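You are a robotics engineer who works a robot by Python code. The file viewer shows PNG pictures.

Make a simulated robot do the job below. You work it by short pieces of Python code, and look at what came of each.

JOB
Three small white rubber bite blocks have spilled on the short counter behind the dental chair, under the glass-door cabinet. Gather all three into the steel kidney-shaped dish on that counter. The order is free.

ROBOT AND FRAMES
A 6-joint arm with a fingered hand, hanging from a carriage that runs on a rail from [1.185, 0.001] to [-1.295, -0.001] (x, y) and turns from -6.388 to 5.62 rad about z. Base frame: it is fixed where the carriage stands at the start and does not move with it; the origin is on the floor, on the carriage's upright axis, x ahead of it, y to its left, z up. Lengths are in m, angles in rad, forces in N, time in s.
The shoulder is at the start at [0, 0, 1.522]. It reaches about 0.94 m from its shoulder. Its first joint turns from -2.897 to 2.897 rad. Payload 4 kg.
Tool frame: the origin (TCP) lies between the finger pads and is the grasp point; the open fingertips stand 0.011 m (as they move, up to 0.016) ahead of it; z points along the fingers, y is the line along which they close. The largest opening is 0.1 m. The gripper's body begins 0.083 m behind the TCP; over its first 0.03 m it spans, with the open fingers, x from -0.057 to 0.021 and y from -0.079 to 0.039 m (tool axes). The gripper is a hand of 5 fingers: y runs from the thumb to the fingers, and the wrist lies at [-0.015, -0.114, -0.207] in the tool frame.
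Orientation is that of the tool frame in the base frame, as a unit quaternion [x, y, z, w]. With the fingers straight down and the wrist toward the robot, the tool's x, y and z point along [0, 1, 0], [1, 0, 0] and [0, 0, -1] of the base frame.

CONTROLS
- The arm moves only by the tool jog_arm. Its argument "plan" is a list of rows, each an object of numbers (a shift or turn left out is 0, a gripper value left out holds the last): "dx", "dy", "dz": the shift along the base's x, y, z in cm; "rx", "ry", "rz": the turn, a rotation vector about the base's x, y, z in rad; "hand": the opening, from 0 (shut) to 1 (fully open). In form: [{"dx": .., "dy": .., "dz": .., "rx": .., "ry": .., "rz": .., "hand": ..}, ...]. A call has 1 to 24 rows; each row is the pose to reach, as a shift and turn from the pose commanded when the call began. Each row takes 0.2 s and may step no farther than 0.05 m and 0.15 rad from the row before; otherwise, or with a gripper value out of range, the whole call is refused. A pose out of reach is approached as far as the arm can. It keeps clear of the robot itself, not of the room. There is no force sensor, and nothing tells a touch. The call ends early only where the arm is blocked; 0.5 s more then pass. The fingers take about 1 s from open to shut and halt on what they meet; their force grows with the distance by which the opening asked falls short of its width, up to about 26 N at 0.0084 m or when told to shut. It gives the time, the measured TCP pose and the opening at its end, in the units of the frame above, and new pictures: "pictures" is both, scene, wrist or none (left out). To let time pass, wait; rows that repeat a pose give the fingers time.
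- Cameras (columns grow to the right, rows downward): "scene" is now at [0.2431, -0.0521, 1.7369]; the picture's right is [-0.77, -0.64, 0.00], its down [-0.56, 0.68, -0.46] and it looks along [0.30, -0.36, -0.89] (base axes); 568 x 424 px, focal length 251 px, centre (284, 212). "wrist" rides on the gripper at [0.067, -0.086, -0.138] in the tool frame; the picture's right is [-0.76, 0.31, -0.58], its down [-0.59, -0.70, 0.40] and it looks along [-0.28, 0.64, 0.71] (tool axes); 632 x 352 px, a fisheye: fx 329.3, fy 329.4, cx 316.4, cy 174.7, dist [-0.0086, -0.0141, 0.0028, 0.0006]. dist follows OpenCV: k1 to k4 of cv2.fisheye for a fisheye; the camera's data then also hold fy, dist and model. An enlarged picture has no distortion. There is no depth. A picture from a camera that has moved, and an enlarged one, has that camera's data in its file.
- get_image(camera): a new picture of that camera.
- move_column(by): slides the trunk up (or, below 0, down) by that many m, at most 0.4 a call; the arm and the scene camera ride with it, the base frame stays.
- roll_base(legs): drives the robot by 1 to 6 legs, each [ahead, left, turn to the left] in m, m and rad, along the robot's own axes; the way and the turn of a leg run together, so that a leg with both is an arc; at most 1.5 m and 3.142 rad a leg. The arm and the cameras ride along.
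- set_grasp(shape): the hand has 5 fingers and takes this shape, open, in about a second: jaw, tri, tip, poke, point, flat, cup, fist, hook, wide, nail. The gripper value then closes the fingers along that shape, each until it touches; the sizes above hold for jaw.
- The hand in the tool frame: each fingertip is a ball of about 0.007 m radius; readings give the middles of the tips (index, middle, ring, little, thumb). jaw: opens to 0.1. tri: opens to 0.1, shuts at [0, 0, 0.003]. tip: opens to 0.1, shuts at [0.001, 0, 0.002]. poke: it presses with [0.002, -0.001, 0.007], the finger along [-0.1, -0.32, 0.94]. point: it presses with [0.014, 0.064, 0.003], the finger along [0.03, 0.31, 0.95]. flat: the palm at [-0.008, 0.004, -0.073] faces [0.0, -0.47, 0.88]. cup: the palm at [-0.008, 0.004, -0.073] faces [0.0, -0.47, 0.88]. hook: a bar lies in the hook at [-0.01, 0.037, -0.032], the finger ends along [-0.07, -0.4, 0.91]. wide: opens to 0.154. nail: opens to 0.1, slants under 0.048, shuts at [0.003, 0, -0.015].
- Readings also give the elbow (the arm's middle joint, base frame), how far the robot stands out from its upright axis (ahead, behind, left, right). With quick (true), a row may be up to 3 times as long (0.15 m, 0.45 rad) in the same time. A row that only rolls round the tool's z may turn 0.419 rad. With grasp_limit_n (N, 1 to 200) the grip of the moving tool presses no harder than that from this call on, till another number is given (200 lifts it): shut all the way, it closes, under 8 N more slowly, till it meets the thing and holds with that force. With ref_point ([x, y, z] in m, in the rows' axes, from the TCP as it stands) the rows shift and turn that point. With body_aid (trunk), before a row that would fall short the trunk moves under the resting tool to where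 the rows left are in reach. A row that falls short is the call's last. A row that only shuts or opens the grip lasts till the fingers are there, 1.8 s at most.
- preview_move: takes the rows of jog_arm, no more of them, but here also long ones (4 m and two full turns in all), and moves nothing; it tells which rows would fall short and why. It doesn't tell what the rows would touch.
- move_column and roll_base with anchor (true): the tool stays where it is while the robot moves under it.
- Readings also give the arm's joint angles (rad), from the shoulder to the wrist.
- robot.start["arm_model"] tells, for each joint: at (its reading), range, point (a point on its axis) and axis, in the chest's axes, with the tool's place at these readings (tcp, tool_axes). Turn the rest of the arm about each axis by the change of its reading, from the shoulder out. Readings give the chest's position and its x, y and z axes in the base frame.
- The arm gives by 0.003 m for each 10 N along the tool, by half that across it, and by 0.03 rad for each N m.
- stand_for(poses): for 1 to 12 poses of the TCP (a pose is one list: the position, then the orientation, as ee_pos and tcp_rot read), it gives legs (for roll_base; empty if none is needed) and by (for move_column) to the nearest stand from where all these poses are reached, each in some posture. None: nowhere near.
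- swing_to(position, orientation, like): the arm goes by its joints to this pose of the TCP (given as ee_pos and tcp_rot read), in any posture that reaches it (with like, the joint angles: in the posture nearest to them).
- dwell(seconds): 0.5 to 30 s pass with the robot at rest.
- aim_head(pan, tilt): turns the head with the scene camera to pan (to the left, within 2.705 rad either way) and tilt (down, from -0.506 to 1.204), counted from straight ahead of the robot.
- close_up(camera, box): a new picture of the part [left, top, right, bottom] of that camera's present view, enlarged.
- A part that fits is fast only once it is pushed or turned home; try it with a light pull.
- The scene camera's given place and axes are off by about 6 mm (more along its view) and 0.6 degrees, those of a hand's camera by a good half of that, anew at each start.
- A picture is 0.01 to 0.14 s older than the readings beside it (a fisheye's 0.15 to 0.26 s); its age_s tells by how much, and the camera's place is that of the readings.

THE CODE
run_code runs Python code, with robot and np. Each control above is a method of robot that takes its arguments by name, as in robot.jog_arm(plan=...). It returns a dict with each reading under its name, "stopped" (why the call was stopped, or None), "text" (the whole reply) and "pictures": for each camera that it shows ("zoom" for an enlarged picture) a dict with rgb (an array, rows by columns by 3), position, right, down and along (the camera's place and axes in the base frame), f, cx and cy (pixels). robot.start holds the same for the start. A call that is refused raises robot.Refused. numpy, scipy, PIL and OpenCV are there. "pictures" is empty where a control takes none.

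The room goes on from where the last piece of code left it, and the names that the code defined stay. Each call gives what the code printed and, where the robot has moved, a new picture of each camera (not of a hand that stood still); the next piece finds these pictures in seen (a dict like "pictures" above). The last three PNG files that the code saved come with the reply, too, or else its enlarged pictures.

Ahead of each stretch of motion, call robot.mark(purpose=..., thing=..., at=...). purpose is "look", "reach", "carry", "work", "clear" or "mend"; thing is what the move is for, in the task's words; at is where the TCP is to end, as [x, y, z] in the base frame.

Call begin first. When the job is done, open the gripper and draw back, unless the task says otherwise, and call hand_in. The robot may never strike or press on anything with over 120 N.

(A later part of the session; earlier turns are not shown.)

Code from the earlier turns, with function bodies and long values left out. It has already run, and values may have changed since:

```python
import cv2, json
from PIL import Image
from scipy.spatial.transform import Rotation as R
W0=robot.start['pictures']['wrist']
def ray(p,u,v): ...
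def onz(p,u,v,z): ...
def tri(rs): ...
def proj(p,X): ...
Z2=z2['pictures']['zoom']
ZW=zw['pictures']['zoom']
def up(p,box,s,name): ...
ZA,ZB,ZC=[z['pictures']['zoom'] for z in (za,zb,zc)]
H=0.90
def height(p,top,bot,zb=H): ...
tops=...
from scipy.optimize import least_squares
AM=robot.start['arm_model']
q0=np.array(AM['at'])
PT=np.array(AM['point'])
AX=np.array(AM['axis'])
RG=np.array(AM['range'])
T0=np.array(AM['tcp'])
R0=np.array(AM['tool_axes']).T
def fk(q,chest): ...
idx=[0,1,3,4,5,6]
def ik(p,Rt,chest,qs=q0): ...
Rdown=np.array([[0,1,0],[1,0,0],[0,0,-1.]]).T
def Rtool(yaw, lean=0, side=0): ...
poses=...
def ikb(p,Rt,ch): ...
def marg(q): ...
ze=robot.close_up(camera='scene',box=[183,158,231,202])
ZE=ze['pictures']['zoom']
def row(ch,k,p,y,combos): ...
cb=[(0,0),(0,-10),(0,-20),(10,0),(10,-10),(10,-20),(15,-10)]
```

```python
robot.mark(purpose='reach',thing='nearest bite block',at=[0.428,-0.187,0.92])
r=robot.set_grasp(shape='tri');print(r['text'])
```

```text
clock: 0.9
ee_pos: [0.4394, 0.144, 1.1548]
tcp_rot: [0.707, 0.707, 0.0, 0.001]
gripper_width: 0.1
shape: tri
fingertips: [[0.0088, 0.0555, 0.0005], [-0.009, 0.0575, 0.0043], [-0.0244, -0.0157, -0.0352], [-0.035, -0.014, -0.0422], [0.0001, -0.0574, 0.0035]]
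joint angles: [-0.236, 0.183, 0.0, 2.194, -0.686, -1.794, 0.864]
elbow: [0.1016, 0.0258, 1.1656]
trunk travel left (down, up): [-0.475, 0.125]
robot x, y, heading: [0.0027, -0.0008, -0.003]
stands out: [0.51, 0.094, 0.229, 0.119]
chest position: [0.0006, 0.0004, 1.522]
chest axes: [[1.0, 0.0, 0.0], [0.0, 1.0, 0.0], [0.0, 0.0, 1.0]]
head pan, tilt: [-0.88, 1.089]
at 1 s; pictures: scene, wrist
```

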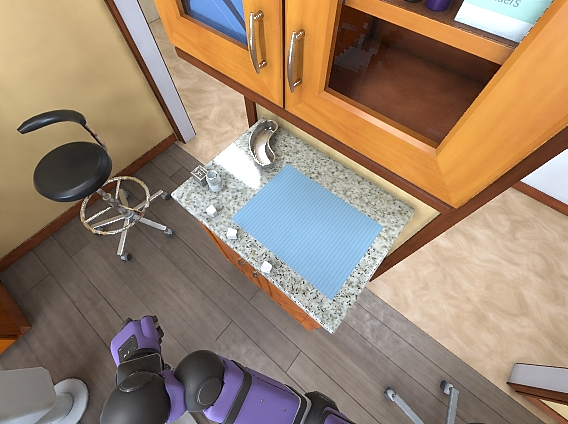

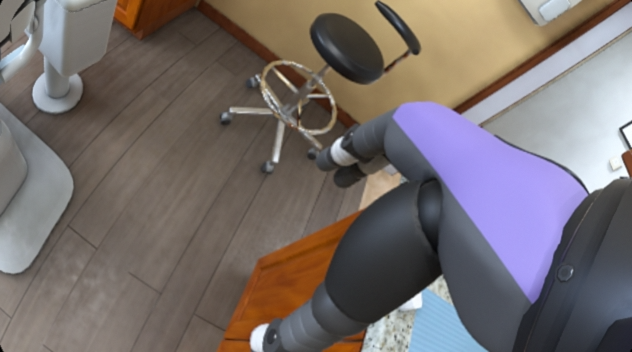

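```python
from scipy.spatial.transform import Slerp
from scipy.interpolate import CubicSpline, PchipInterpolator
st={'p':np.array(r['ee_pos']),'R':R.from_quat(r['tcp_rot']).as_matrix(),'h':1.0,'q':np.array(r['joint angles']),'ch':np.array(r['chest position'])}
def path(wps,step=0.04,rstep=0.11,ease=True,n=None):
    # wps: list of (p,R,hand); smooth curve through them from the commanded pose
    P=np.array([st['p']]+[np.array(w[0],float) for w in wps]);Rs=[st['R']]+[w[1] for w in wps];Hs=np.array([st['h']]+[w[2] for w in wps])
    RV=np.array([R.from_matrix(x@Rs[0].T).as_rotvec() for x in Rs])
    seg=np.maximum(np.linalg.norm(np.diff(P,axis=0),axis=1)/step,np.linalg.norm(np.diff(RV,axis=0),axis=1)/rstep)+1e-6
    s=np.r_[0,np.cumsum(seg)]
    F=PchipInterpolator(s,np.c_[P,RV,Hs])
    N=n or max(1,int(np.ceil(s[-1]*(1.15 if ease else 1))))
    while True:
        u=np.linspace(0,1,N+1)
        if ease: u=u-0.35*np.sin(2*np.pi*u)/(2*np.pi)
        X=F(u*s[-1])
        if np.max(np.linalg.norm(np.diff(X[:,:3],axis=0),axis=1))<0.049 and np.max(np.linalg.norm(np.diff(X[:,3:6],axis=0),axis=1))<0.145: break
        N+=1
    return [(x[:3],R.from_rotvec(x[3:6]).as_matrix()@Rs[0],float(np.clip(x[6],0,1))) for x in X[1:]]
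def rows(ps):
    out=[]
    for p,Rm,h in ps:
        d=(p-st['p'])*100;rv=R.from_matrix(Rm@st['R'].T).as_rotvec()
        out.append(dict(dx=float(d[0]),dy=float(d[1]),dz=float(d[2]),rx=float(rv[0]),ry=float(rv[1]),rz=float(rv[2]),hand=float(h)))
    return out
def sim(ps,ch=None,q=None,show=True):
    q=st['q'] if q is None else q;ch=st['ch'] if ch is None else ch
    for p,Rm,h in ps:
        q,e=ik(p,Rm,ch,q);pts=fk(q,ch)[2]
        if show: print(np.round(p,3),round(h,2),'e%.3f'%e,np.round(q[idx],2),'elb',np.round(pts[3],2),np.round(pts[4],2),np.round(pts[5],2))
    return q
def go(ps,**kw):
    global r
    r=robot.jog_arm(plan=rows(ps),**kw)
    st['q']=np.array(r['joint angles']);st['ch']=np.array(r['chest position'])
    if r['stopped']:
        print('STOPPED',r['stopped']);st['p']=np.array(r['ee_pos']);st['R']=R.from_quat(r['tcp_rot']).as_matrix()
    else: st['p'],st['R']=np.array(ps[-1][0]),ps[-1][1]
    st['h']=ps[-1][2]
    print(r['text']);print('err',np.array(r['ee_pos'])-ps[-1][0],R.from_matrix(R.from_quat(r['tcp_rot']).as_matrix()@ps[-1][1].T).as_rotvec())
    return r
RA=Rtool(12,5,-12)
gA=np.array([0.429,-0.186,0.92])
ps=path([(np.array([0.435,-0.09,1.05]),Rtool(9,4,-11),0.75),(gA+[0,0,0.06],RA,0.65)])
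sim(ps);print(robot.preview_move(plan=rows(ps))['text'])
```

```text
[0.439 0.122 1.148] 0.98 e0.000 [-0.18  0.15  2.21 -0.7  -1.76  0.81] elb [0.09 0.02 1.16] [0.29 0.05 1.31] [0.32 0.11 1.35]
[0.439 0.096 1.139] 0.95 e0.000 [-0.11  0.12  2.22 -0.72 -1.71  0.75] elb [0.08 0.01 1.16] [0.29 0.03 1.3 ] [0.32 0.09 1.34]
[0.439 0.066 1.128] 0.92 e0.000 [-0.02  0.08  2.22 -0.76 -1.64  0.68] elb [0.07 0.   1.15] [0.28 0.01 1.29] [0.32 0.06 1.33]
[0.438 0.03  1.112] 0.88 e0.000 [ 0.09  0.04  2.21 -0.83 -1.55  0.63] elb [ 0.05 -0.    1.15] [ 0.27 -0.02  1.28] [0.32 0.03 1.31]
[ 0.437 -0.01   1.093] 0.83 e0.000 [ 0.26  0.06  2.17 -1.2  -1.44  0.83] elb [ 0.06 -0.01  1.15] [ 0.27 -0.07  1.28] [ 0.31 -0.01  1.29]
[ 0.436 -0.051  1.072] 0.79 e0.000 [ 0.3  -0.05  2.14 -0.65 -1.33  0.2 ] elb [ 0.02 -0.    1.15] [ 0.24 -0.07  1.24] [ 0.31 -0.05  1.27]
[ 0.435 -0.089  1.051] 0.75 e0.000 [ 0.45 -0.05  2.07 -0.81 -1.22  0.2 ] elb [ 0.02 -0.01  1.15] [ 0.24 -0.11  1.22] [ 0.3  -0.08  1.25]
[ 0.434 -0.121  1.03 ] 0.72 e0.000 [ 0.56 -0.03  1.99 -0.86 -1.13  0.13] elb [ 0.02 -0.01  1.15] [ 0.23 -0.14  1.21] [ 0.3  -0.12  1.23]
[ 0.432 -0.147  1.011] 0.69 e0.000 [ 0.64 -0.02  1.91 -0.87 -1.06  0.05] elb [ 0.02 -0.02  1.15] [ 0.22 -0.16  1.19] [ 0.3  -0.14  1.21]
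[ 0.43  -0.168  0.995] 0.67 e0.000 [ 0.69 -0.01  1.83 -0.88 -1.   -0.02] elb [ 0.03 -0.02  1.15] [ 0.22 -0.18  1.18] [ 0.3  -0.17  1.19]
[ 0.429 -0.186  0.98 ] 0.65 e0.000 [ 0.74  0.01  1.76 -0.88 -0.96 -0.08] elb [ 0.03 -0.03  1.15] [ 0.22 -0.2   1.16] [ 0.29 -0.19  1.17]
would fall short: row 6 (row 6: the arm can't take that pose from this posture; short by 0.033 m and 0.035 rad; another posture of the arm reaches the last pose; with body_aid the robot looks for a place from which the rows are in reach)
fingertips at the last pose, as now bent (base frame): [[0.481, -0.166, 0.983], [0.487, -0.184, 0.983], [0.413, -0.206, 1.018], [0.417, -0.215, 1.027], [0.373, -0.199, 0.972]]
at 1 s; pictures: scene, wrist
```

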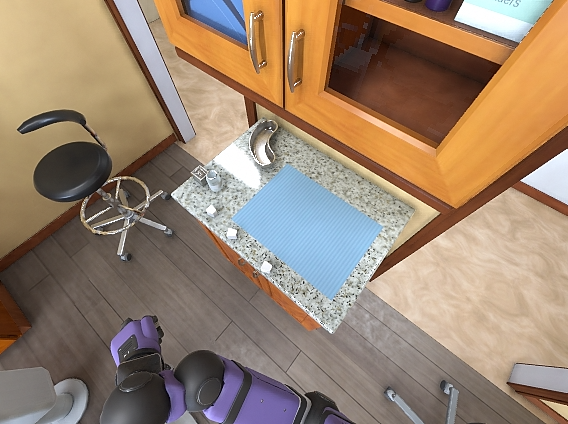

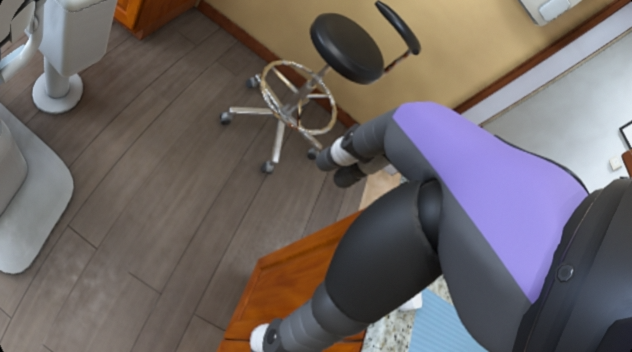

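```python
def jpath(p,Rm,h,seed,N=None):
    qa=st['q'];qb,e=ik(np.array(p),Rm,st['ch'],seed);assert e<1e-3
    a0,Ra,_=fk(qa,st['ch']);dp=st['p']-a0
    N=N or 6
    while True:
        u=np.linspace(0,1,N+1);u=u-0.35*np.sin(2*np.pi*u)/(2*np.pi)
        out=[]
        for t in u:
            a,b,_=fk(qa+(qb-qa)*t,st['ch']);out.append((a+dp*(1-t),b,st['h']+(h-st['h'])*t))
        if max(np.linalg.norm(out[i+1][0]-out[i][0]) for i in range(N))<0.047 and max(R.from_matrix(out[i+1][1]@out[i][1].T).magnitude() for i in range(N))<0.14: break
        N+=1
    return out[1:],qb
ps,qb=jpath(gA+[0,0,0.06],RA,0.65,[0.74,0,0,1.76,-0.88,-0.96,-0.08])
sim(ps);print(robot.preview_move(plan=rows(ps))['text'])
```

```text
[0.448 0.126 1.145] 0.98 e0.000 [-0.18  0.17  2.17 -0.69 -1.75  0.81] elb [0.1  0.02 1.16] [0.3  0.06 1.31] [0.33 0.11 1.35]
[0.457 0.104 1.134] 0.96 e0.000 [-0.12  0.16  2.14 -0.71 -1.69  0.75] elb [0.1  0.01 1.16] [0.31 0.04 1.3 ] [0.34 0.09 1.34]
[0.465 0.078 1.12 ] 0.93 e0.000 [-0.05  0.15  2.11 -0.72 -1.63  0.68] elb [0.09 0.   1.16] [0.31 0.01 1.29] [0.35 0.07 1.33]
[0.472 0.046 1.103] 0.9 e0.000 [ 0.04  0.13  2.07 -0.74 -1.55  0.59] elb [ 0.09 -0.    1.16] [ 0.31 -0.01  1.28] [0.36 0.04 1.31]
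[0.476 0.009 1.084] 0.86 e0.000 [ 0.14  0.11  2.03 -0.73 -1.47  0.47] elb [ 0.08 -0.01  1.16] [ 0.31 -0.04  1.26] [0.36 0.   1.29]
[ 0.476 -0.03   1.064] 0.82 e0.000 [ 0.25  0.1   1.98 -0.79 -1.37  0.4 ] elb [ 0.07 -0.02  1.16] [ 0.3  -0.08  1.24] [ 0.36 -0.04  1.27]
[ 0.472 -0.068  1.044] 0.79 e0.000 [ 0.36  0.08  1.93 -0.81 -1.28  0.29] elb [ 0.06 -0.02  1.15] [ 0.29 -0.11  1.23] [ 0.35 -0.07  1.25]
[ 0.464 -0.102  1.026] 0.75 e0.000 [ 0.46  0.06  1.89 -0.83 -1.19  0.19] elb [ 0.05 -0.03  1.15] [ 0.27 -0.14  1.21] [ 0.34 -0.11  1.23]
[ 0.455 -0.131  1.01 ] 0.72 e0.000 [ 0.55  0.04  1.85 -0.84 -1.12  0.11] elb [ 0.05 -0.03  1.15] [ 0.26 -0.16  1.2 ] [ 0.33 -0.13  1.21]
[ 0.446 -0.153  0.998] 0.69 e0.000 [ 0.62  0.03  1.81 -0.86 -1.05  0.03] elb [ 0.04 -0.03  1.15] [ 0.24 -0.17  1.18] [ 0.32 -0.16  1.2 ]
[ 0.437 -0.171  0.988] 0.67 e0.000 [ 0.69  0.02  1.79 -0.87 -1.   -0.03] elb [ 0.04 -0.03  1.15] [ 0.23 -0.19  1.17] [ 0.31 -0.17  1.19]
[ 0.429 -0.186  0.98 ] 0.65 e0.000 [ 0.74  0.01  1.76 -0.88 -0.96 -0.08] elb [ 0.03 -0.03  1.15] [ 0.22 -0.2   1.16] [ 0.29 -0.19  1.17]
every row is in reach
fingertips at the last pose, as now bent (base frame): [[0.481, -0.166, 0.983], [0.487, -0.184, 0.983], [0.413, -0.206, 1.018], [0.417, -0.215, 1.027], [0.373, -0.199, 0.972]]
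at 1 s; pictures: scene, wrist
```

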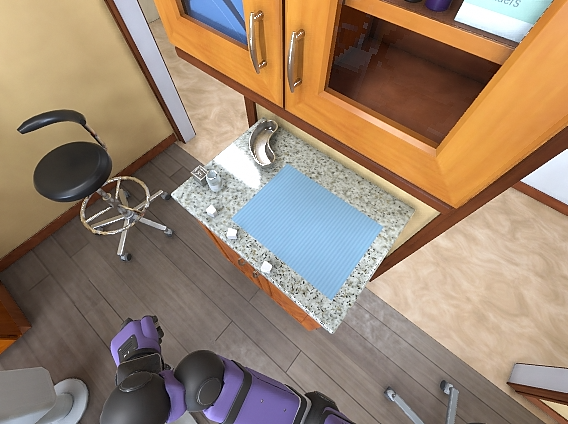

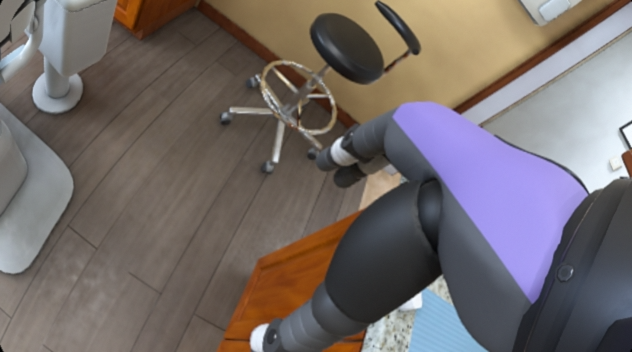

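```python
robot.mark(purpose='reach',thing='nearest bite block',at=gA.tolist())
go(ps);
W1=robot.get_image(camera='wrist')['pictures']['wrist']
print(proj(W1,[0.4277,-0.1872,0.93]),proj(W1,[0.6017,-0.2008,0.93]),proj(W1,[0.7233,-0.2159,0.93]))
```

```text
clock: 4.1
ee_pos: [0.4289, -0.1863, 0.9814]
tcp_rot: [0.629, 0.769, -0.03, 0.108]
gripper_width: 0.0633
shape: tri
fingertips: [[0.0095, 0.0388, 0.0044], [-0.009, 0.0391, 0.0042], [-0.0228, -0.0167, -0.0407], [-0.0323, -0.0162, -0.0482], [-0.0001, -0.0401, 0.0025]]
joint angles: [0.74, 0.012, 0.0, 1.759, -0.881, -0.951, -0.079]
elbow: [0.0331, -0.0294, 1.1509]
joints allow a turn about the tool's z of: [1.396, -0.349]
trunk travel left (down, up): [-0.475, 0.125]
robot x, y, heading: [0.0027, -0.0008, -0.003]
stands out: [0.493, 0.1, 0.1, 0.246]
chest position: [0.0006, -0.0002, 1.5235]
chest axes: [[1.0, 0.0, 0.0001], [0.0, 1.0, 0.0], [-0.0001, 0.0, 1.0]]
head pan, tilt: [-0.88, 1.089]
err [-0.0001 -0.0003  0.0014] [ 0.0037 -0.0019 -0.0002]
[253.076 257.3  ] [346.7125 147.0219] [378.4869 115.3123]
at 4 s; pictures: scene, wrist
```

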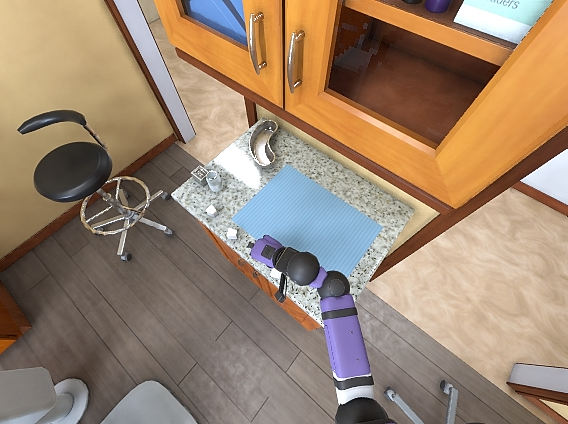

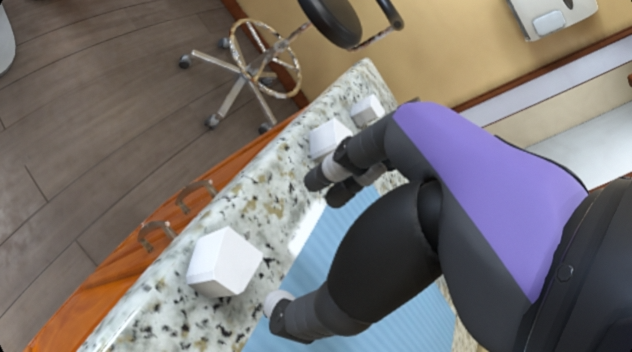

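```python
zf=robot.close_up(camera='wrist',box=[170,210,280,310]);ZF=zf['pictures']['zoom']
zg=robot.close_up(camera='wrist',box=[295,80,395,170]);ZG=zg['pictures']['zoom']
for Z in (ZF,ZG): print({k:v for k,v in Z.items() if k!='rgb'})
```

```text
{'position': array([ 0.3155, -0.1147,  1.0926]), 'right': array([ 0.3649, -0.5578,  0.7455]), 'down': array([-0.5238, -0.785 , -0.3309]), 'along': array([ 0.7697, -0.2698, -0.5786]), 'f': 1578.8, 'cx': 807.5, 'cy': -142.6, 'age_s': 0.253}
{'position': array([ 0.3155, -0.1147,  1.0926]), 'right': array([ 0.3649, -0.5578,  0.7455]), 'down': array([-0.5238, -0.785 , -0.3309]), 'along': array([ 0.7697, -0.2698, -0.5786]), 'f': 1989.5, 'cx': 133.1, 'cy': 630.5, 'age_s': 0.253}
at 4 s; pictures: 022_zoom.png, 023_zoom.png
```

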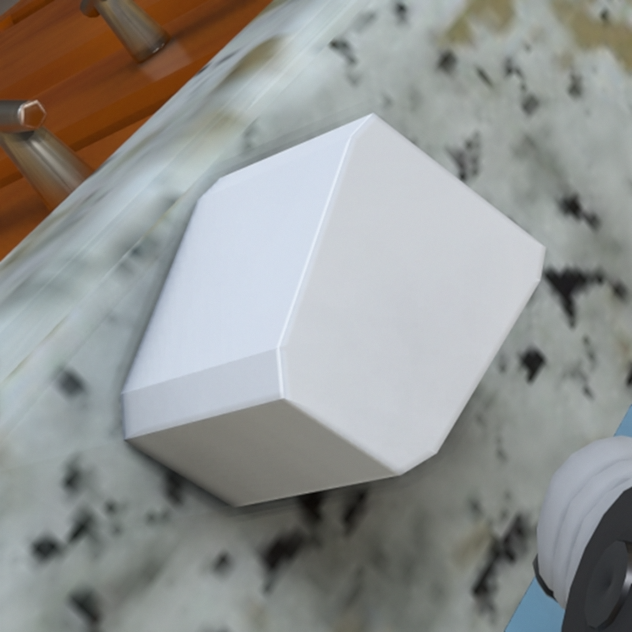

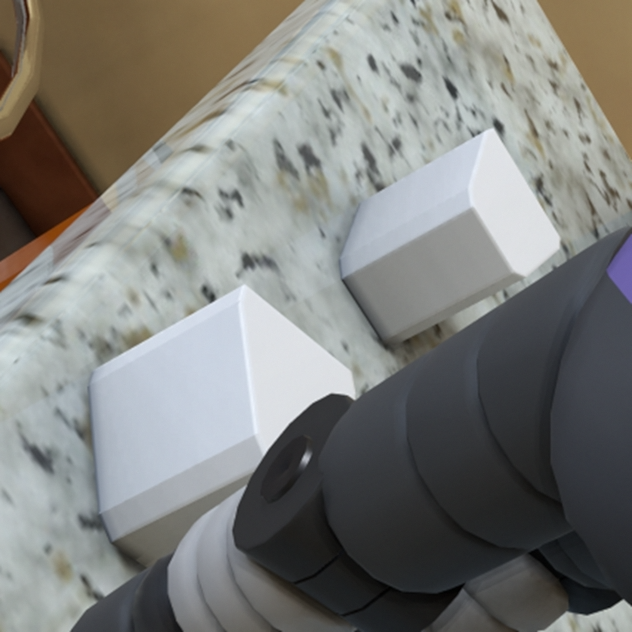

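```python
wa=[(545,247),(540,279),(437,453),(398,475),(284,398),(279,346),(353,135),(373,113)]
PA=[]
for a,b in zip(tops['A'][1],wa):
    x,e=tri([ray(ZA,*a),ray(ZF,*b)]);print(x,e);PA.append(x)
print(np.mean(PA,0))
print('bottom',tri([ray(ZA,341,313),ray(ZF,126,439)]),tri([ray(ZA,318,317),ray(ZF,123,393)]))
print('B',tri([ray(ZB,180,228),ray(ZG,245,285)]),tri([ray(ZB,311,238),ray(ZG,256,435)]),tri([ray(ZB,354,285),ray(ZG,110,541)]))
print('C',tri([ray(ZC,196,192),ray(ZG,492,128)]),tri([ray(ZC,312,255),ray(ZG,471,208)]),tri([ray(ZC,363,208),ray(ZG,522,277)]),tri([ray(ZC,349,317),ray(ZG,343,279)]))
print('A in W0',tri([ray(ZF,373,113),ray(ZW,111,533)]),tri([ray(ZA,179,230),ray(ZW,156,541)]),tri([ray(ZF,373,113),ray(ZW,156,541)]),tri([ray(ZF,545,247),ray(ZW,193,546)]),tri([ray(ZF,284,398),ray(ZW,166,619)]))
Rm=R.from_quat(r['tcp_rot']).as_matrix()
im=cv2.resize(W1['rgb'],None,fx=2,fy=2,interpolation=cv2.INTER_CUBIC)
for t in r['fingertips']:
    X=np.array(r['ee_pos'])+Rm@np.array(t);u=proj(W1,X);d=np.linalg.norm(X-W1['position'])
    cv2.circle(im,(int(u[0]*2+.5),int(u[1]*2+.5)),int(2*329*0.007/d),(255,0,0),1)
Image.fromarray(im).save('ov.png')
```

```text
[ 0.4506 -0.2009  0.91  ] [0.0002, 0.0002]
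[ 0.4475 -0.2035  0.9086] [0.0005, 0.0005]
[ 0.4223 -0.2072  0.9025] [0.0022, 0.0022]
[ 0.4185 -0.2056  0.8989] [0.0028, 0.0028]
[ 0.4169 -0.1896  0.8911] [0.0012, 0.0012]
[ 0.4207 -0.1853  0.891 ] [0.0, 0.0]
[ 0.4435 -0.1717  0.9016] [0.0016, 0.0016]
[ 0.4466 -0.1715  0.904 ] [0.002, 0.002]
[ 0.4333 -0.1919  0.901 ]
bottom (array([ 0.4211, -0.1934,  0.8368]), [0.0012, 0.0012]) (array([ 0.425 , -0.1887,  0.8369]), [0.0003, 0.0003])
B (array([ 0.6064, -0.1746,  0.9345]), [0.0054, 0.0054]) (array([ 0.5839, -0.1919,  0.9333]), [0.0048, 0.0048]) (array([ 0.5836, -0.1967,  0.8978]), [0.0044, 0.0044])
C (array([ 0.7346, -0.1948,  0.9367]), [0.0055, 0.0055]) (array([ 0.7033, -0.2012,  0.9357]), [0.0051, 0.0051]) (array([ 0.7021, -0.2177,  0.9378]), [0.0038, 0.0038]) (array([ 0.7039, -0.2019,  0.9023]), [0.0052, 0.0052])
A in W0 (array([ 0.4299, -0.1603,  0.9153]), [0.0089, 0.0089]) (array([ 0.4328, -0.1687,  0.9331]), [0.006, 0.006]) (array([ 0.4247, -0.1604,  0.9381]), [0.0012, 0.0012]) (array([ 0.4313, -0.1889,  0.9379]), [0.0013, 0.0013]) (array([ 0.3947, -0.174 ,  0.9379]), [0.0018, 0.0018])
at 4 s; pictures: ov.png
```

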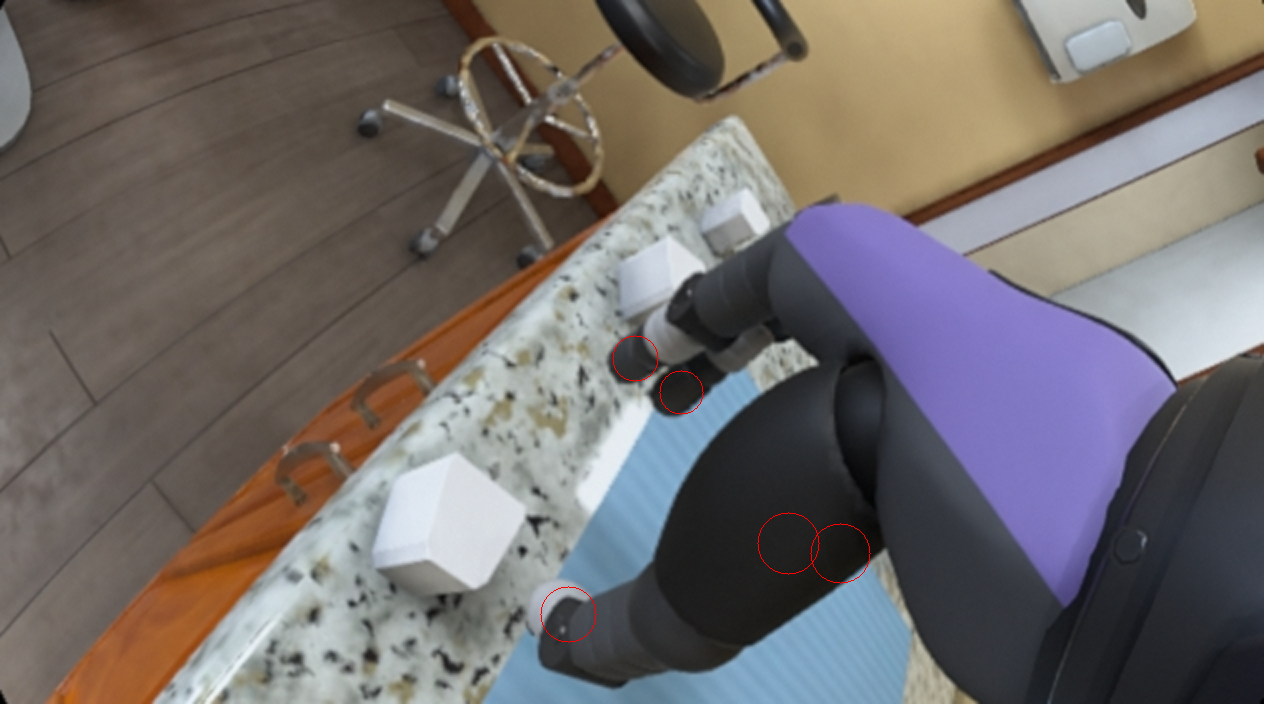

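```python
def corr(p,e):
    M=np.array([p['right'],p['down'],p['along']]).T
    M2=M@R.from_rotvec(e[3:]).as_matrix();c=dict(p);c['position']=p['position']+M@e[:3];c['right'],c['down'],c['along']=M2.T;return c
# points: name -> list of (cam kind, picture, u, v); level: 'top' / 'bot' / None
obs={}
def add(n,lev,*o): obs.setdefault(n,[lev,[]])[1].extend(o)
for i,(a,b) in enumerate(zip(tops['A'][1],wa)): add('A%d'%i,'top',('s',ZA,*a),('w',ZF,*b))
add('A7','top',('w',ZW,156,541));add('A0','top',('w',ZW,193,546));add('A4','top',('w',ZW,166,619))
add('A4b','bot',('s',ZA,341,313),('w',ZF,126,439));add('A5b','bot',('s',ZA,318,317),('w',ZF,123,393));add('A3b','bot',('w',ZF,238,506))
for k in 'BC':
    for i,a in enumerate(tops[k][1]): add(k+str(i),'top',('s',tops[k][0],*a))
add('B7','top',('w',ZG,245,285));add('B5','top',('w',ZG,256,435));add('B4b','bot',('s',ZB,354,285),('w',ZG,110,541));add('B5b','bot',('s',ZB,335,292),('w',ZG,101,514))
add('C7','top',('w',ZG,492,128));add('C4','top',('w',ZG,471,208));add('C3','top',('w',ZG,522,277));add('C4b','bot',('s',ZC,349,317),('w',ZG,343,279));add('C3b','bot',('s',ZC,399,272),('w',ZG,391,345))
add('mat','bot',('s',Z2,246,122),('w',ZW,228,237))
def ba(verbose=True):
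    names=list(obs);x0=[0]*12+[0.9,0.932]
    for n in names:
        lev,o=obs[n];x0+=list(onz(o[0][1],o[0][2],o[0][3],0.93 if lev=='top' else 0.9)) if lev else list(tri([ray(*a[1:]) for a in o])[0])
    def f(x):
        E={'s':x[:6],'w':x[6:12]};res=list(x[:6]/[.004,.004,.007,.007,.007,.007])+list(x[6:12]/[.0025,.0025,.004,.004,.004,.004]);cache={}
        X=dict(zip(names,x[14:].reshape(-1,3)))
        for n in names:
            lev,o=obs[n]
            for k,p,u,v in o:
                if id(p) not in cache: cache[id(p)]=corr(p,E[k])
                c=cache[id(p)];dist=np.linalg.norm(X[n]-c['position'])
                sg=np.hypot(0.0015 if k=='w' else 0.0007,0.0004/dist)*p['f']
                res+=list((proj(c,X[n])-[u,v])/max(sg,1.0))
            if lev: res.append((X[n][2]-(x[13] if lev=='top' else x[12]))/0.0003)
            if n.endswith('b') and n[:-1] in X: res+=list((X[n][:2]-X[n[:-1]][:2])/0.0004)
        return np.array(res)
    s=least_squares(f,np.array(x0,float),loss='soft_l1',x_scale=0.003)
    x=s.x;X=dict(zip(names,x[14:].reshape(-1,3)))
    print('rms',np.sqrt(np.mean(s.fun**2)),'scene',x[:6],'wrist',x[6:12],'H,top',x[12:14])
    cov=np.linalg.inv(s.jac.T@s.jac);print('sd',np.sqrt(np.diag(cov))[12:17])
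    for k in 'ABC':
        P=np.array([X[k+str(i)] for i in range(8)]);w=(P[0]+P[7])/2;nn=(P[3]+P[4])/2;d=w-nn
        print(k,'mid',(w+nn)/2,'len',np.linalg.norm(d),'yaw',np.degrees(np.arctan2(d[1],d[0])),'wide',np.linalg.norm(P[0]-P[7]))
    return x[:6],x[6:12],x[12],x[13],X
ES,EW,H,TOP,X=ba()
```

```text
rms 0.5848026087148318 scene [ 0.0027  0.003  -0.0062 -0.0092  0.0038  0.0006] wrist [ 0.0008 -0.0002  0.0089 -0.0127  0.0072  0.0008] H,top [0.9104 0.9415]
sd [0.0048 0.0047 0.0057 0.0028 0.0047]
A mid [ 0.4123 -0.1792  0.9414] len 0.03149974507729731 yaw 12.259874251673589 wide 0.027774420036906416
B mid [ 0.5835 -0.1924  0.9415] len 0.031780977682440543 yaw 28.841213137378716 wide 0.027223689042774973
C mid [ 0.702  -0.2078  0.9415] len 0.032010580126339394 yaw 0.1643191840757122 wide 0.027471713615019138
at 4 s; pictures: none, as the robot has not moved
```

```python
for zz in (0.93,0.935,0.94,0.945):
    P=np.array([onz(ZF,*b,zz) for b in wa]);Q=np.array([onz(ZA,*b,zz) for b in tops['A'][1]])
    sc=lambda P:np.sqrt(((P-P.mean(0))**2).sum(1).mean())
    print(zz,P.mean(0),Q.mean(0),sc(P)/sc(Q))
for n,(lev,o) in obs.items():
    if len(o)>1: print(n,[np.round((proj(corr(p,ES if k=='s' else EW),X[n])-[u,v])/p['f']*1000,1) for k,p,u,v in o])
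zh=robot.close_up(camera='wrist',box=[250,140,380,340]);ZH=zh['pictures']['zoom']
im=ZH['rgb'].copy()
for t in r['fingertips']:
    Xt=np.array(r['ee_pos'])+Rm@np.array(t);d=np.linalg.norm(Xt-W1['position'])
    for c,col in ((ZH,(255,0,0)),(corr(ZH,EW),(0,255,0))):
        u=proj(c,Xt);cv2.circle(im,(int(u[0]+.5),int(u[1]+.5)),int(ZH['f']*0.007/d),col,1)
Image.fromarray(im).resize((im.shape[1]*2,im.shape[0]*2),Image.BICUBIC).save('ov.png')
up(W0,(190,0,440,200),4,'w0.png');up(W1,(160,0,410,150),4,'w1.png')
```

```text
0.93 [ 0.4156 -0.1806  0.93  ] [ 0.4272 -0.1869  0.93  ] 1.0739021724471156
0.935 [ 0.4125 -0.1785  0.935 ] [ 0.4261 -0.1861  0.935 ] 1.0473694324115093
0.94 [ 0.4094 -0.1765  0.94  ] [ 0.425  -0.1852  0.94  ] 1.0205037429464183
0.945 [ 0.4063 -0.1745  0.945 ] [ 0.4238 -0.1844  0.945 ] 0.9932987973951398
A0 [array([ 0.2, -0.1]), array([ 0.5, -0.5]), array([-0.7,  0.3])]
A1 [array([0.3, 0.3]), array([ 0.8, -0.6])]
A2 [array([-0. ,  0.2]), array([0.5, 0.1])]
A3 [array([0.7, 0.5]), array([1.2, 0.3])]
A4 [array([ 0.1, -0.2]), array([-0.1,  0.8]), array([-0.7,  0.7])]
A5 [array([-0.5,  0.1]), array([-0.1,  2.7])]
A6 [array([ 0.9, -0.2]), array([-0.3, -1.6])]
A7 [array([0.3, 0. ]), array([-0.3, -1.5]), array([1.1, 0.3])]
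A4b [array([-0.1, -0.2]), array([ 0. , -1.3])]
A5b [array([-0.1, -0.1]), array([ 0. , -0.7])]
B5 [array([-1.1,  0.1]), array([-0.6,  3.7])]
B7 [array([-0.9,  0.2]), array([-0. ,  2.1])]
C3 [array([ 1. , -0.4]), array([-2.6, -0.2])]
C4 [array([0.5, 0.4]), array([ 1.7, -0.1])]
C7 [array([0.2, 0.2]), array([ 1.8, -0.8])]
B4b [array([-0.5, -0.3]), array([-1.1,  2.9])]
B5b [array([-1. , -0.3]), array([-1.2,  1.9])]
C4b [array([-0.1,  0.1]), array([ 0.8, -1.2])]
C3b [array([ 0.1, -0.9]), array([-2.2, -1.6])]
mat [array([0.2, 0.6]), array([ 1.7, -0.8])]
at 4 s; pictures: ov.png, w0.png, w1.png
```

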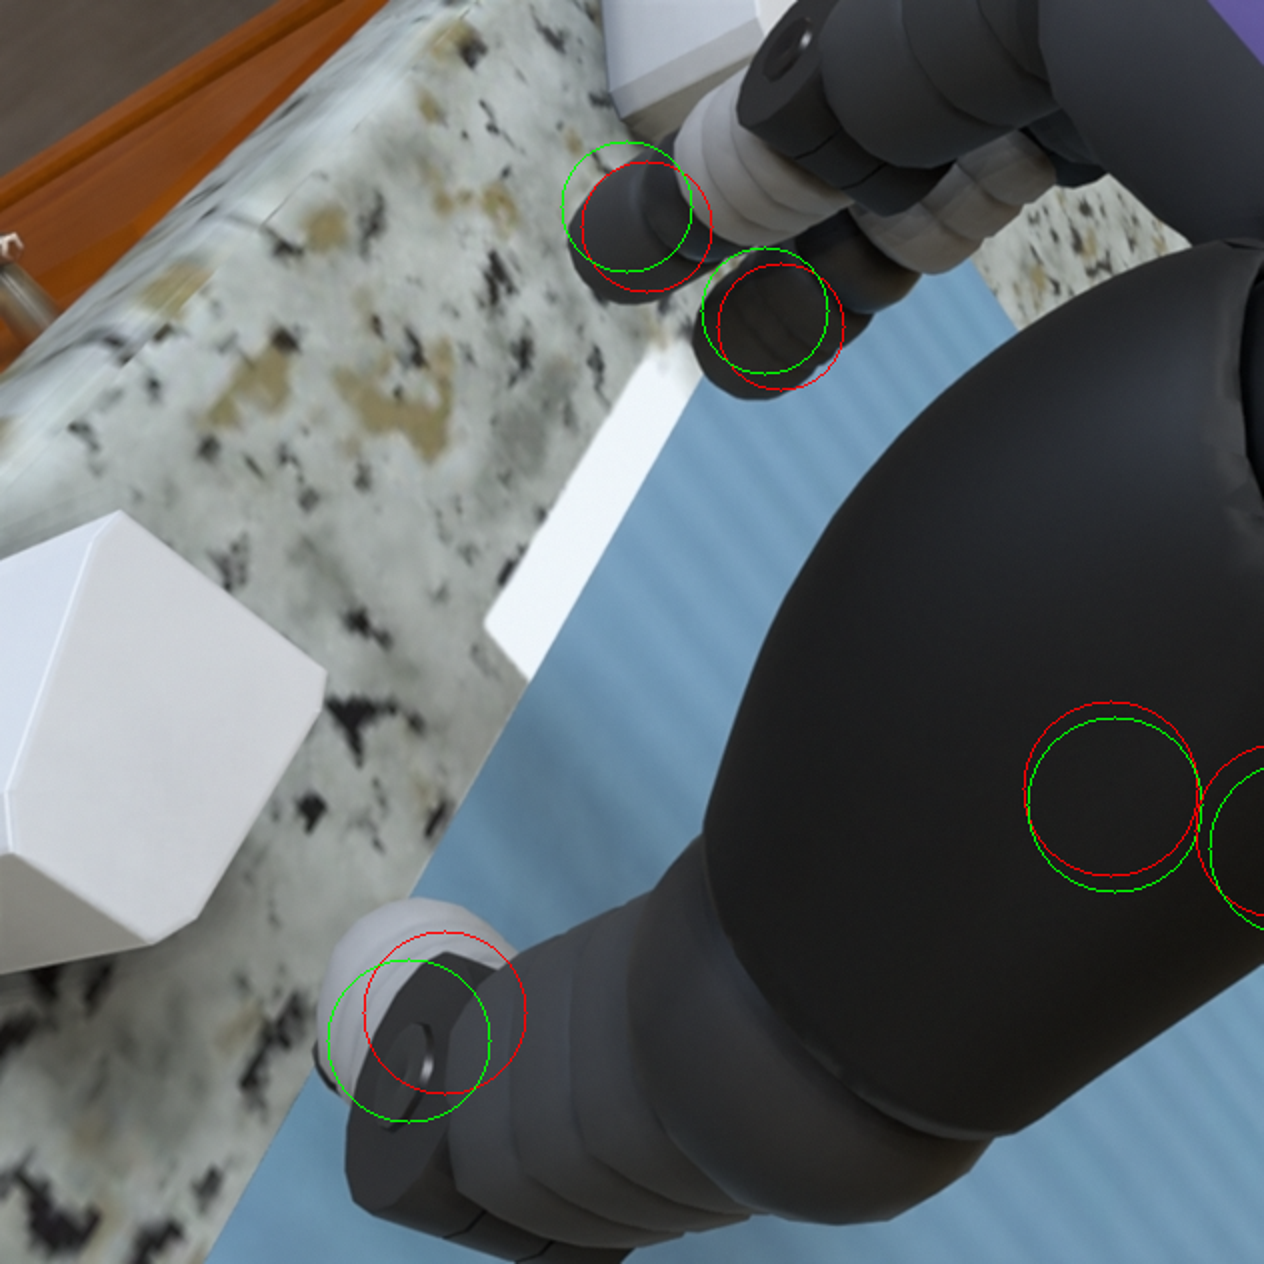

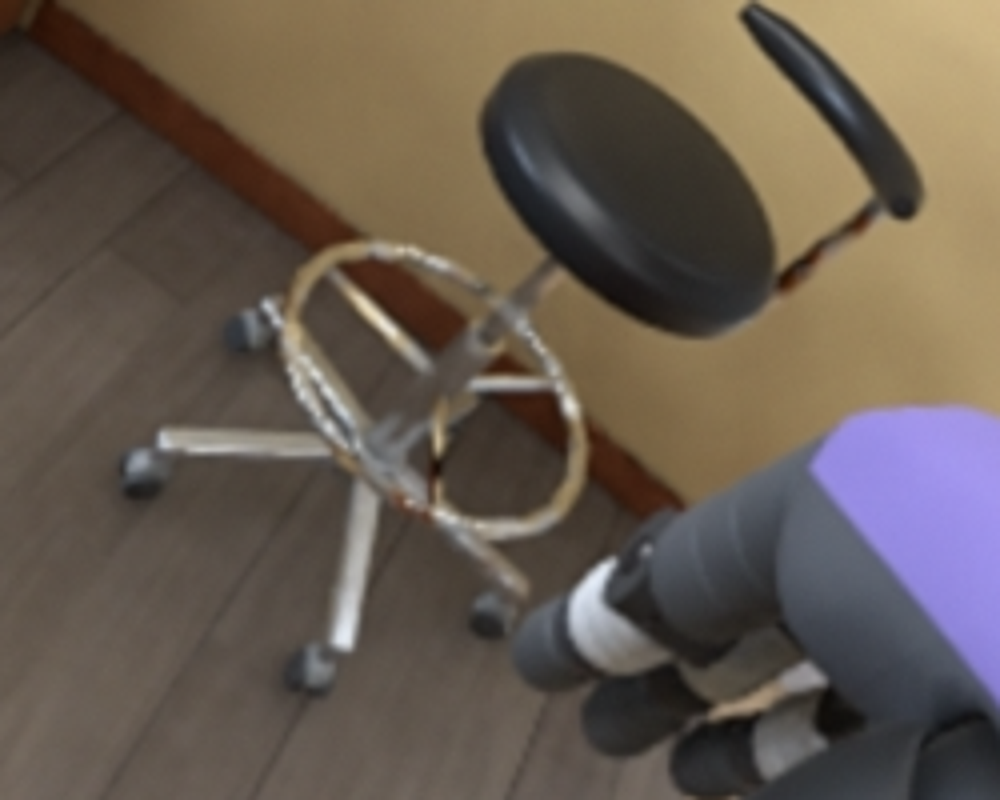

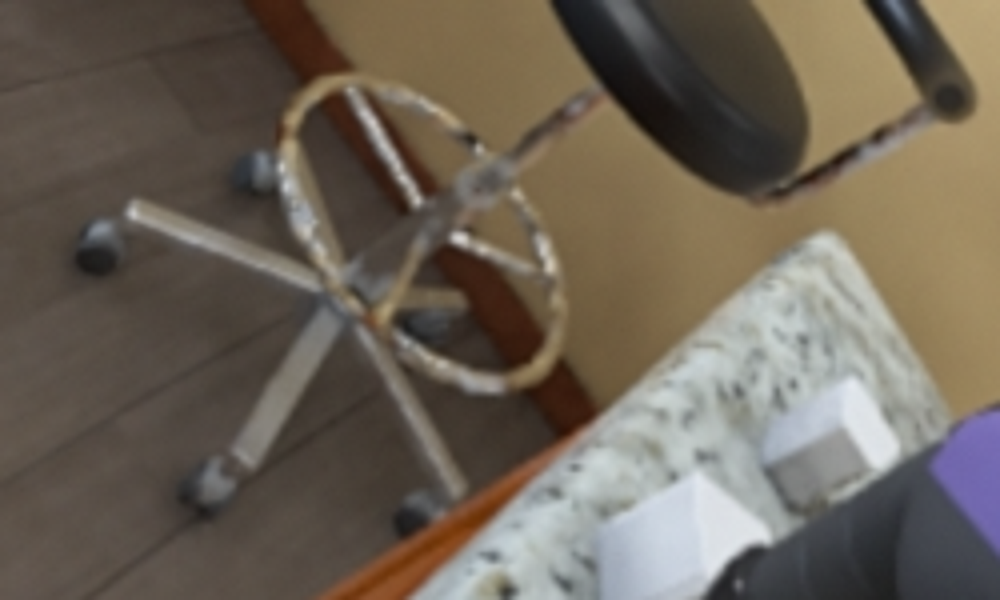

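```python
fix=[('w',ZH,np.array(r['ee_pos'])+Rm@np.array(r['fingertips'][0]),319,116),('w',ZH,np.array(r['ee_pos'])+Rm@np.array(r['fingertips'][1]),383,164)]
def ba(verbose=True,blocks='ABC'):
    names=list(obs);x0=[0]*12+[0.91,0.942]
    key=lambda p:tuple(np.round(np.r_[p['position'],p['along']],3))
    views=[]
    for n in names:
        for k,p,u,v in obs[n][1]:
            if (k,key(p)) not in views: views.append((k,key(p)))
    x0+=[0]*6*len(views);off=len(x0)
    for n in names:
        lev,o=obs[n];x0+=list(onz(o[0][1],o[0][2],o[0][3],{'top':.942,'bot':.91}[lev])) if lev else list(tri([ray(*a[1:]) for a in o])[0])
    def f(x):
        E={'s':x[:6],'w':x[6:12]};res=list(x[:6]/[.004,.004,.007,.007,.007,.007])+list(x[6:12]/[.0022,.0022,.0035,.004,.004,.004]);cache={}
        V=x[14:off].reshape(-1,6);res+=list((V/[.001,.001,.001,.003,.003,.003]).ravel())
        X=dict(zip(names,x[off:].reshape(-1,3)))
        for k,p,P,u,v in fix:
            res+=list((proj(corr(p,E[k]),P)-[u,v])/(p['f']*0.0012/0.19))
        for n in names:
            lev,o=obs[n]
            for k,p,u,v in o:
                if id(p) not in cache: cache[id(p)]=corr(p,E[k]+V[views.index((k,key(p)))])
                c=cache[id(p)];dist=np.linalg.norm(X[n]-c['position'])
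                sg=np.hypot(0.0015 if k=='w' else 0.0007,0.0004/dist)*p['f']
                res+=list((proj(c,X[n])-[u,v])/max(sg,1.0))
            if lev: res.append((X[n][2]-(x[13] if lev=='top' else x[12]))/0.0003)
            if n.endswith('b') and n[:-1] in X: res+=list((X[n][:2]-X[n[:-1]][:2])/0.0004)
        return np.array(res)
    s=least_squares(f,np.array(x0,float),x_scale=0.003)
    x=s.x;X=dict(zip(names,x[off:].reshape(-1,3)))
    print('rms',np.sqrt(np.mean(s.fun**2)),'scene',x[:6],'wrist',x[6:12],'H,top',x[12:14]);print(x[14:off].reshape(-1,6))
    cov=np.linalg.inv(s.jac.T@s.jac);sd=np.sqrt(np.diag(cov));print('sd',sd[12:14],sd[off:off+3])
    for k in blocks:
        P=np.array([X[k+str(i)] for i in range(8)]);w=(P[0]+P[7])/2;nn=(P[3]+P[4])/2;d=w-nn
        print(k,'mid',(w+nn)/2,'len',np.linalg.norm(d),'yaw',np.degrees(np.arctan2(d[1],d[0])),'wide',np.linalg.norm(P[0]-P[7]))
    VE={v:(x[:6] if v[0]=='s' else x[6:12])+e for v,e in zip(views,x[14:off].reshape(-1,6))}
    return x[:6],x[6:12],x[12],x[13],X,VE
ES,EW,H,TOP,X,VE=ba()
```

```text
rms 0.48996576790135493 scene [ 0.0025  0.0042 -0.0068 -0.0096  0.001  -0.0033] wrist [ 0.0008 -0.001   0.0041 -0.0051  0.0032  0.0021] H,top [0.9148 0.9455]
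[[ 0.0002  0.0003 -0.0001 -0.0018  0.0002 -0.0006]
 [ 0.0001 -0.0007  0.0012  0.0007  0.      0.0008]
 [ 0.0001  0.0007 -0.0008 -0.004   0.0019  0.0004]]
sd [0.003  0.0028] [0.0027 0.0019 0.0028]
A mid [ 0.41   -0.1748  0.9455] len 0.03123361721196028 yaw 12.4165107893525 wide 0.027488299192134556
B mid [ 0.5802 -0.1869  0.9456] len 0.03149683207959548 yaw 29.05006323638703 wide 0.027061663626565483
C mid [ 0.698  -0.2016  0.9455] len 0.03180083953473848 yaw 0.4141355439683076 wide 0.027329196956109636
at 4 s; pictures: none, as the robot has not moved
```

```python
gA=np.array([0.409,-0.1745,0.935])
robot.mark(purpose='reach',thing='nearest bite block',at=gA.tolist())
ps=path([(gA+[0.003,-0.002,0.026],RA,0.62),(gA,RA,0.58)],step=0.018)
sim(ps);go(ps)
W2=robot.get_image(camera='wrist')['pictures']['wrist']
zi=robot.close_up(camera='wrist',box=[235,150,385,330]);ZI=zi['pictures']['zoom']
im=ZI['rgb'].copy()
for i in range(8):
    u=proj(corr(ZI,EW),X['A%d'%i]);cv2.circle(im,(int(u[0]+.5),int(u[1]+.5)),3,(255,0,0),1)
Image.fromarray(im).save('ov.png')
```

```text
[ 0.42  -0.181  0.974] 0.64 e0.000 [ 0.74 -0.02  1.77 -0.86 -0.94 -0.11] elb [ 0.02 -0.02  1.15] [ 0.21 -0.19  1.16] [ 0.29 -0.18  1.17]
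[ 0.412 -0.177  0.961] 0.62 e0.000 [ 0.74 -0.05  1.76 -0.82 -0.91 -0.16] elb [ 0.01 -0.01  1.15] [ 0.2  -0.18  1.15] [ 0.28 -0.18  1.16]
[ 0.41  -0.175  0.946] 0.6 e0.000 [ 0.73 -0.07  1.73 -0.77 -0.88 -0.21] elb [ 0.01 -0.01  1.15] [ 0.2  -0.18  1.14] [ 0.27 -0.17  1.14]
[ 0.409 -0.174  0.935] 0.58 e0.000 [ 0.73 -0.07  1.7  -0.73 -0.85 -0.25] elb [ 0.01 -0.01  1.15] [ 0.2  -0.17  1.13] [ 0.27 -0.17  1.13]
clock: 5.4
ee_pos: [0.4079, -0.1752, 0.9352]
tcp_rot: [0.63, 0.768, -0.03, 0.108]
gripper_width: 0.0587
shape: tri
fingertips: [[0.0082, 0.0345, 0.0043], [-0.0084, 0.0366, 0.0037], [-0.0228, -0.0167, -0.0407], [-0.0323, -0.0162, -0.0482], [-0.0005, -0.0371, 0.0024]]
joint angles: [0.731, -0.07, 0.0, 1.695, -0.737, -0.852, -0.251]
elbow: [0.0085, -0.0095, 1.1521]
joints allow a turn about the tool's z of: [1.571, -0.524]
trunk travel left (down, up): [-0.475, 0.125]
robot x, y, heading: [0.0027, -0.0008, -0.003]
stands out: [0.471, 0.1, 0.1, 0.221]
chest position: [0.0006, -0.0002, 1.5235]
chest axes: [[1.0, 0.0, 0.0001], [0.0, 1.0, 0.0], [-0.0001, 0.0, 1.0]]
head pan, tilt: [-0.88, 1.089]
err [-0.0011 -0.0007  0.0002] [ 0.0038 -0.0022 -0.003 ]
at 5 s; pictures: scene, wrist, ov.png
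```

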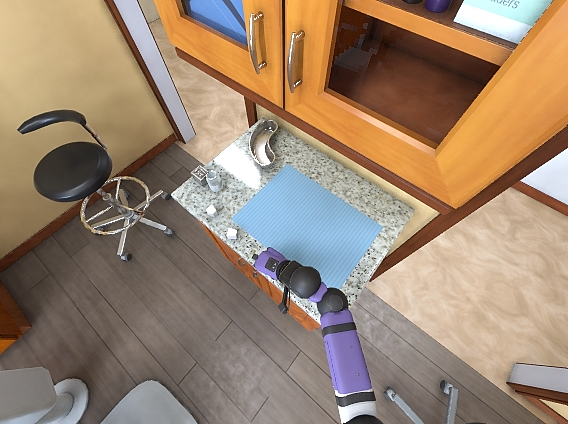

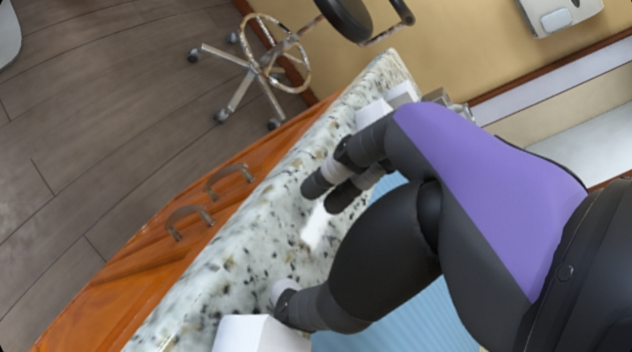

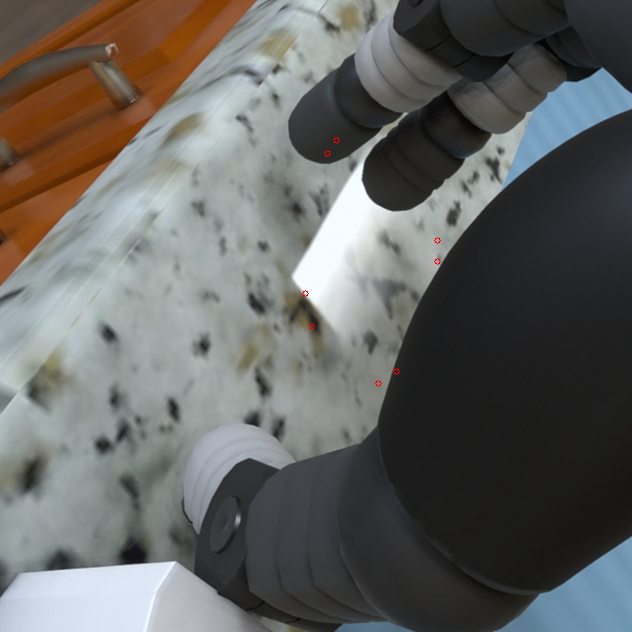

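```python
zj=robot.close_up(camera='wrist',box=[190,260,340,352]);ZJ=zj['pictures']['zoom']
zk=robot.close_up(camera='scene',box=[235,235,335,335]);ZK=zk['pictures']['zoom']
print({k:v for k,v in ZJ.items() if k!='rgb'})
# top-down mosaics of the counter from both wrist views
def ortho(p,z,x0,x1,y0,y1,s=3000):
    xs=np.arange(x0,x1,1/s);ys=np.arange(y1,y0,-1/s);XX,YY=np.meshgrid(xs,ys)
    D=np.stack([XX,YY,np.full_like(XX,z)],-1)-p['position'];c=np.stack([D@p['right'],D@p['down'],D@p['along']],-1)
    if 'dist' in p:
        rr=np.hypot(c[...,0],c[...,1]);th=np.arctan2(rr,c[...,2]);k=p['dist'];td=th*(1+k[0]*th**2+k[1]*th**4+k[2]*th**6+k[3]*th**8)
        u=p['cx']+p['f']*td*c[...,0]/rr;v=p['cy']+p['fy']*td*c[...,1]/rr
    else: u=p['cx']+p['f']*c[...,0]/c[...,2];v=p['cy']+p['f']*c[...,1]/c[...,2]
    return cv2.remap(p['rgb'],u.astype(np.float32),v.astype(np.float32),cv2.INTER_CUBIC)
Image.fromarray(np.vstack([ortho(corr(a,e),H,0.32,0.62,-0.25,-0.13) for a,e in ((W1,EW),(W2,EW),(Z2,ES))])).save('ov.png')
Image.fromarray(ZJ['rgb']).save('zj.png');Image.fromarray(ZK['rgb']).save('zk.png')
```

```text
{'position': array([ 0.2946, -0.1034,  1.0479]), 'right': array([ 0.3641, -0.5591,  0.7449]), 'down': array([-0.5267, -0.7832, -0.3304]), 'along': array([ 0.7681, -0.2721, -0.5796]), 'f': 1179.8, 'cx': 537.5, 'cy': -217.6, 'age_s': 0.237}
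at 5 s; pictures: ov.png, zj.png, zk.png
```

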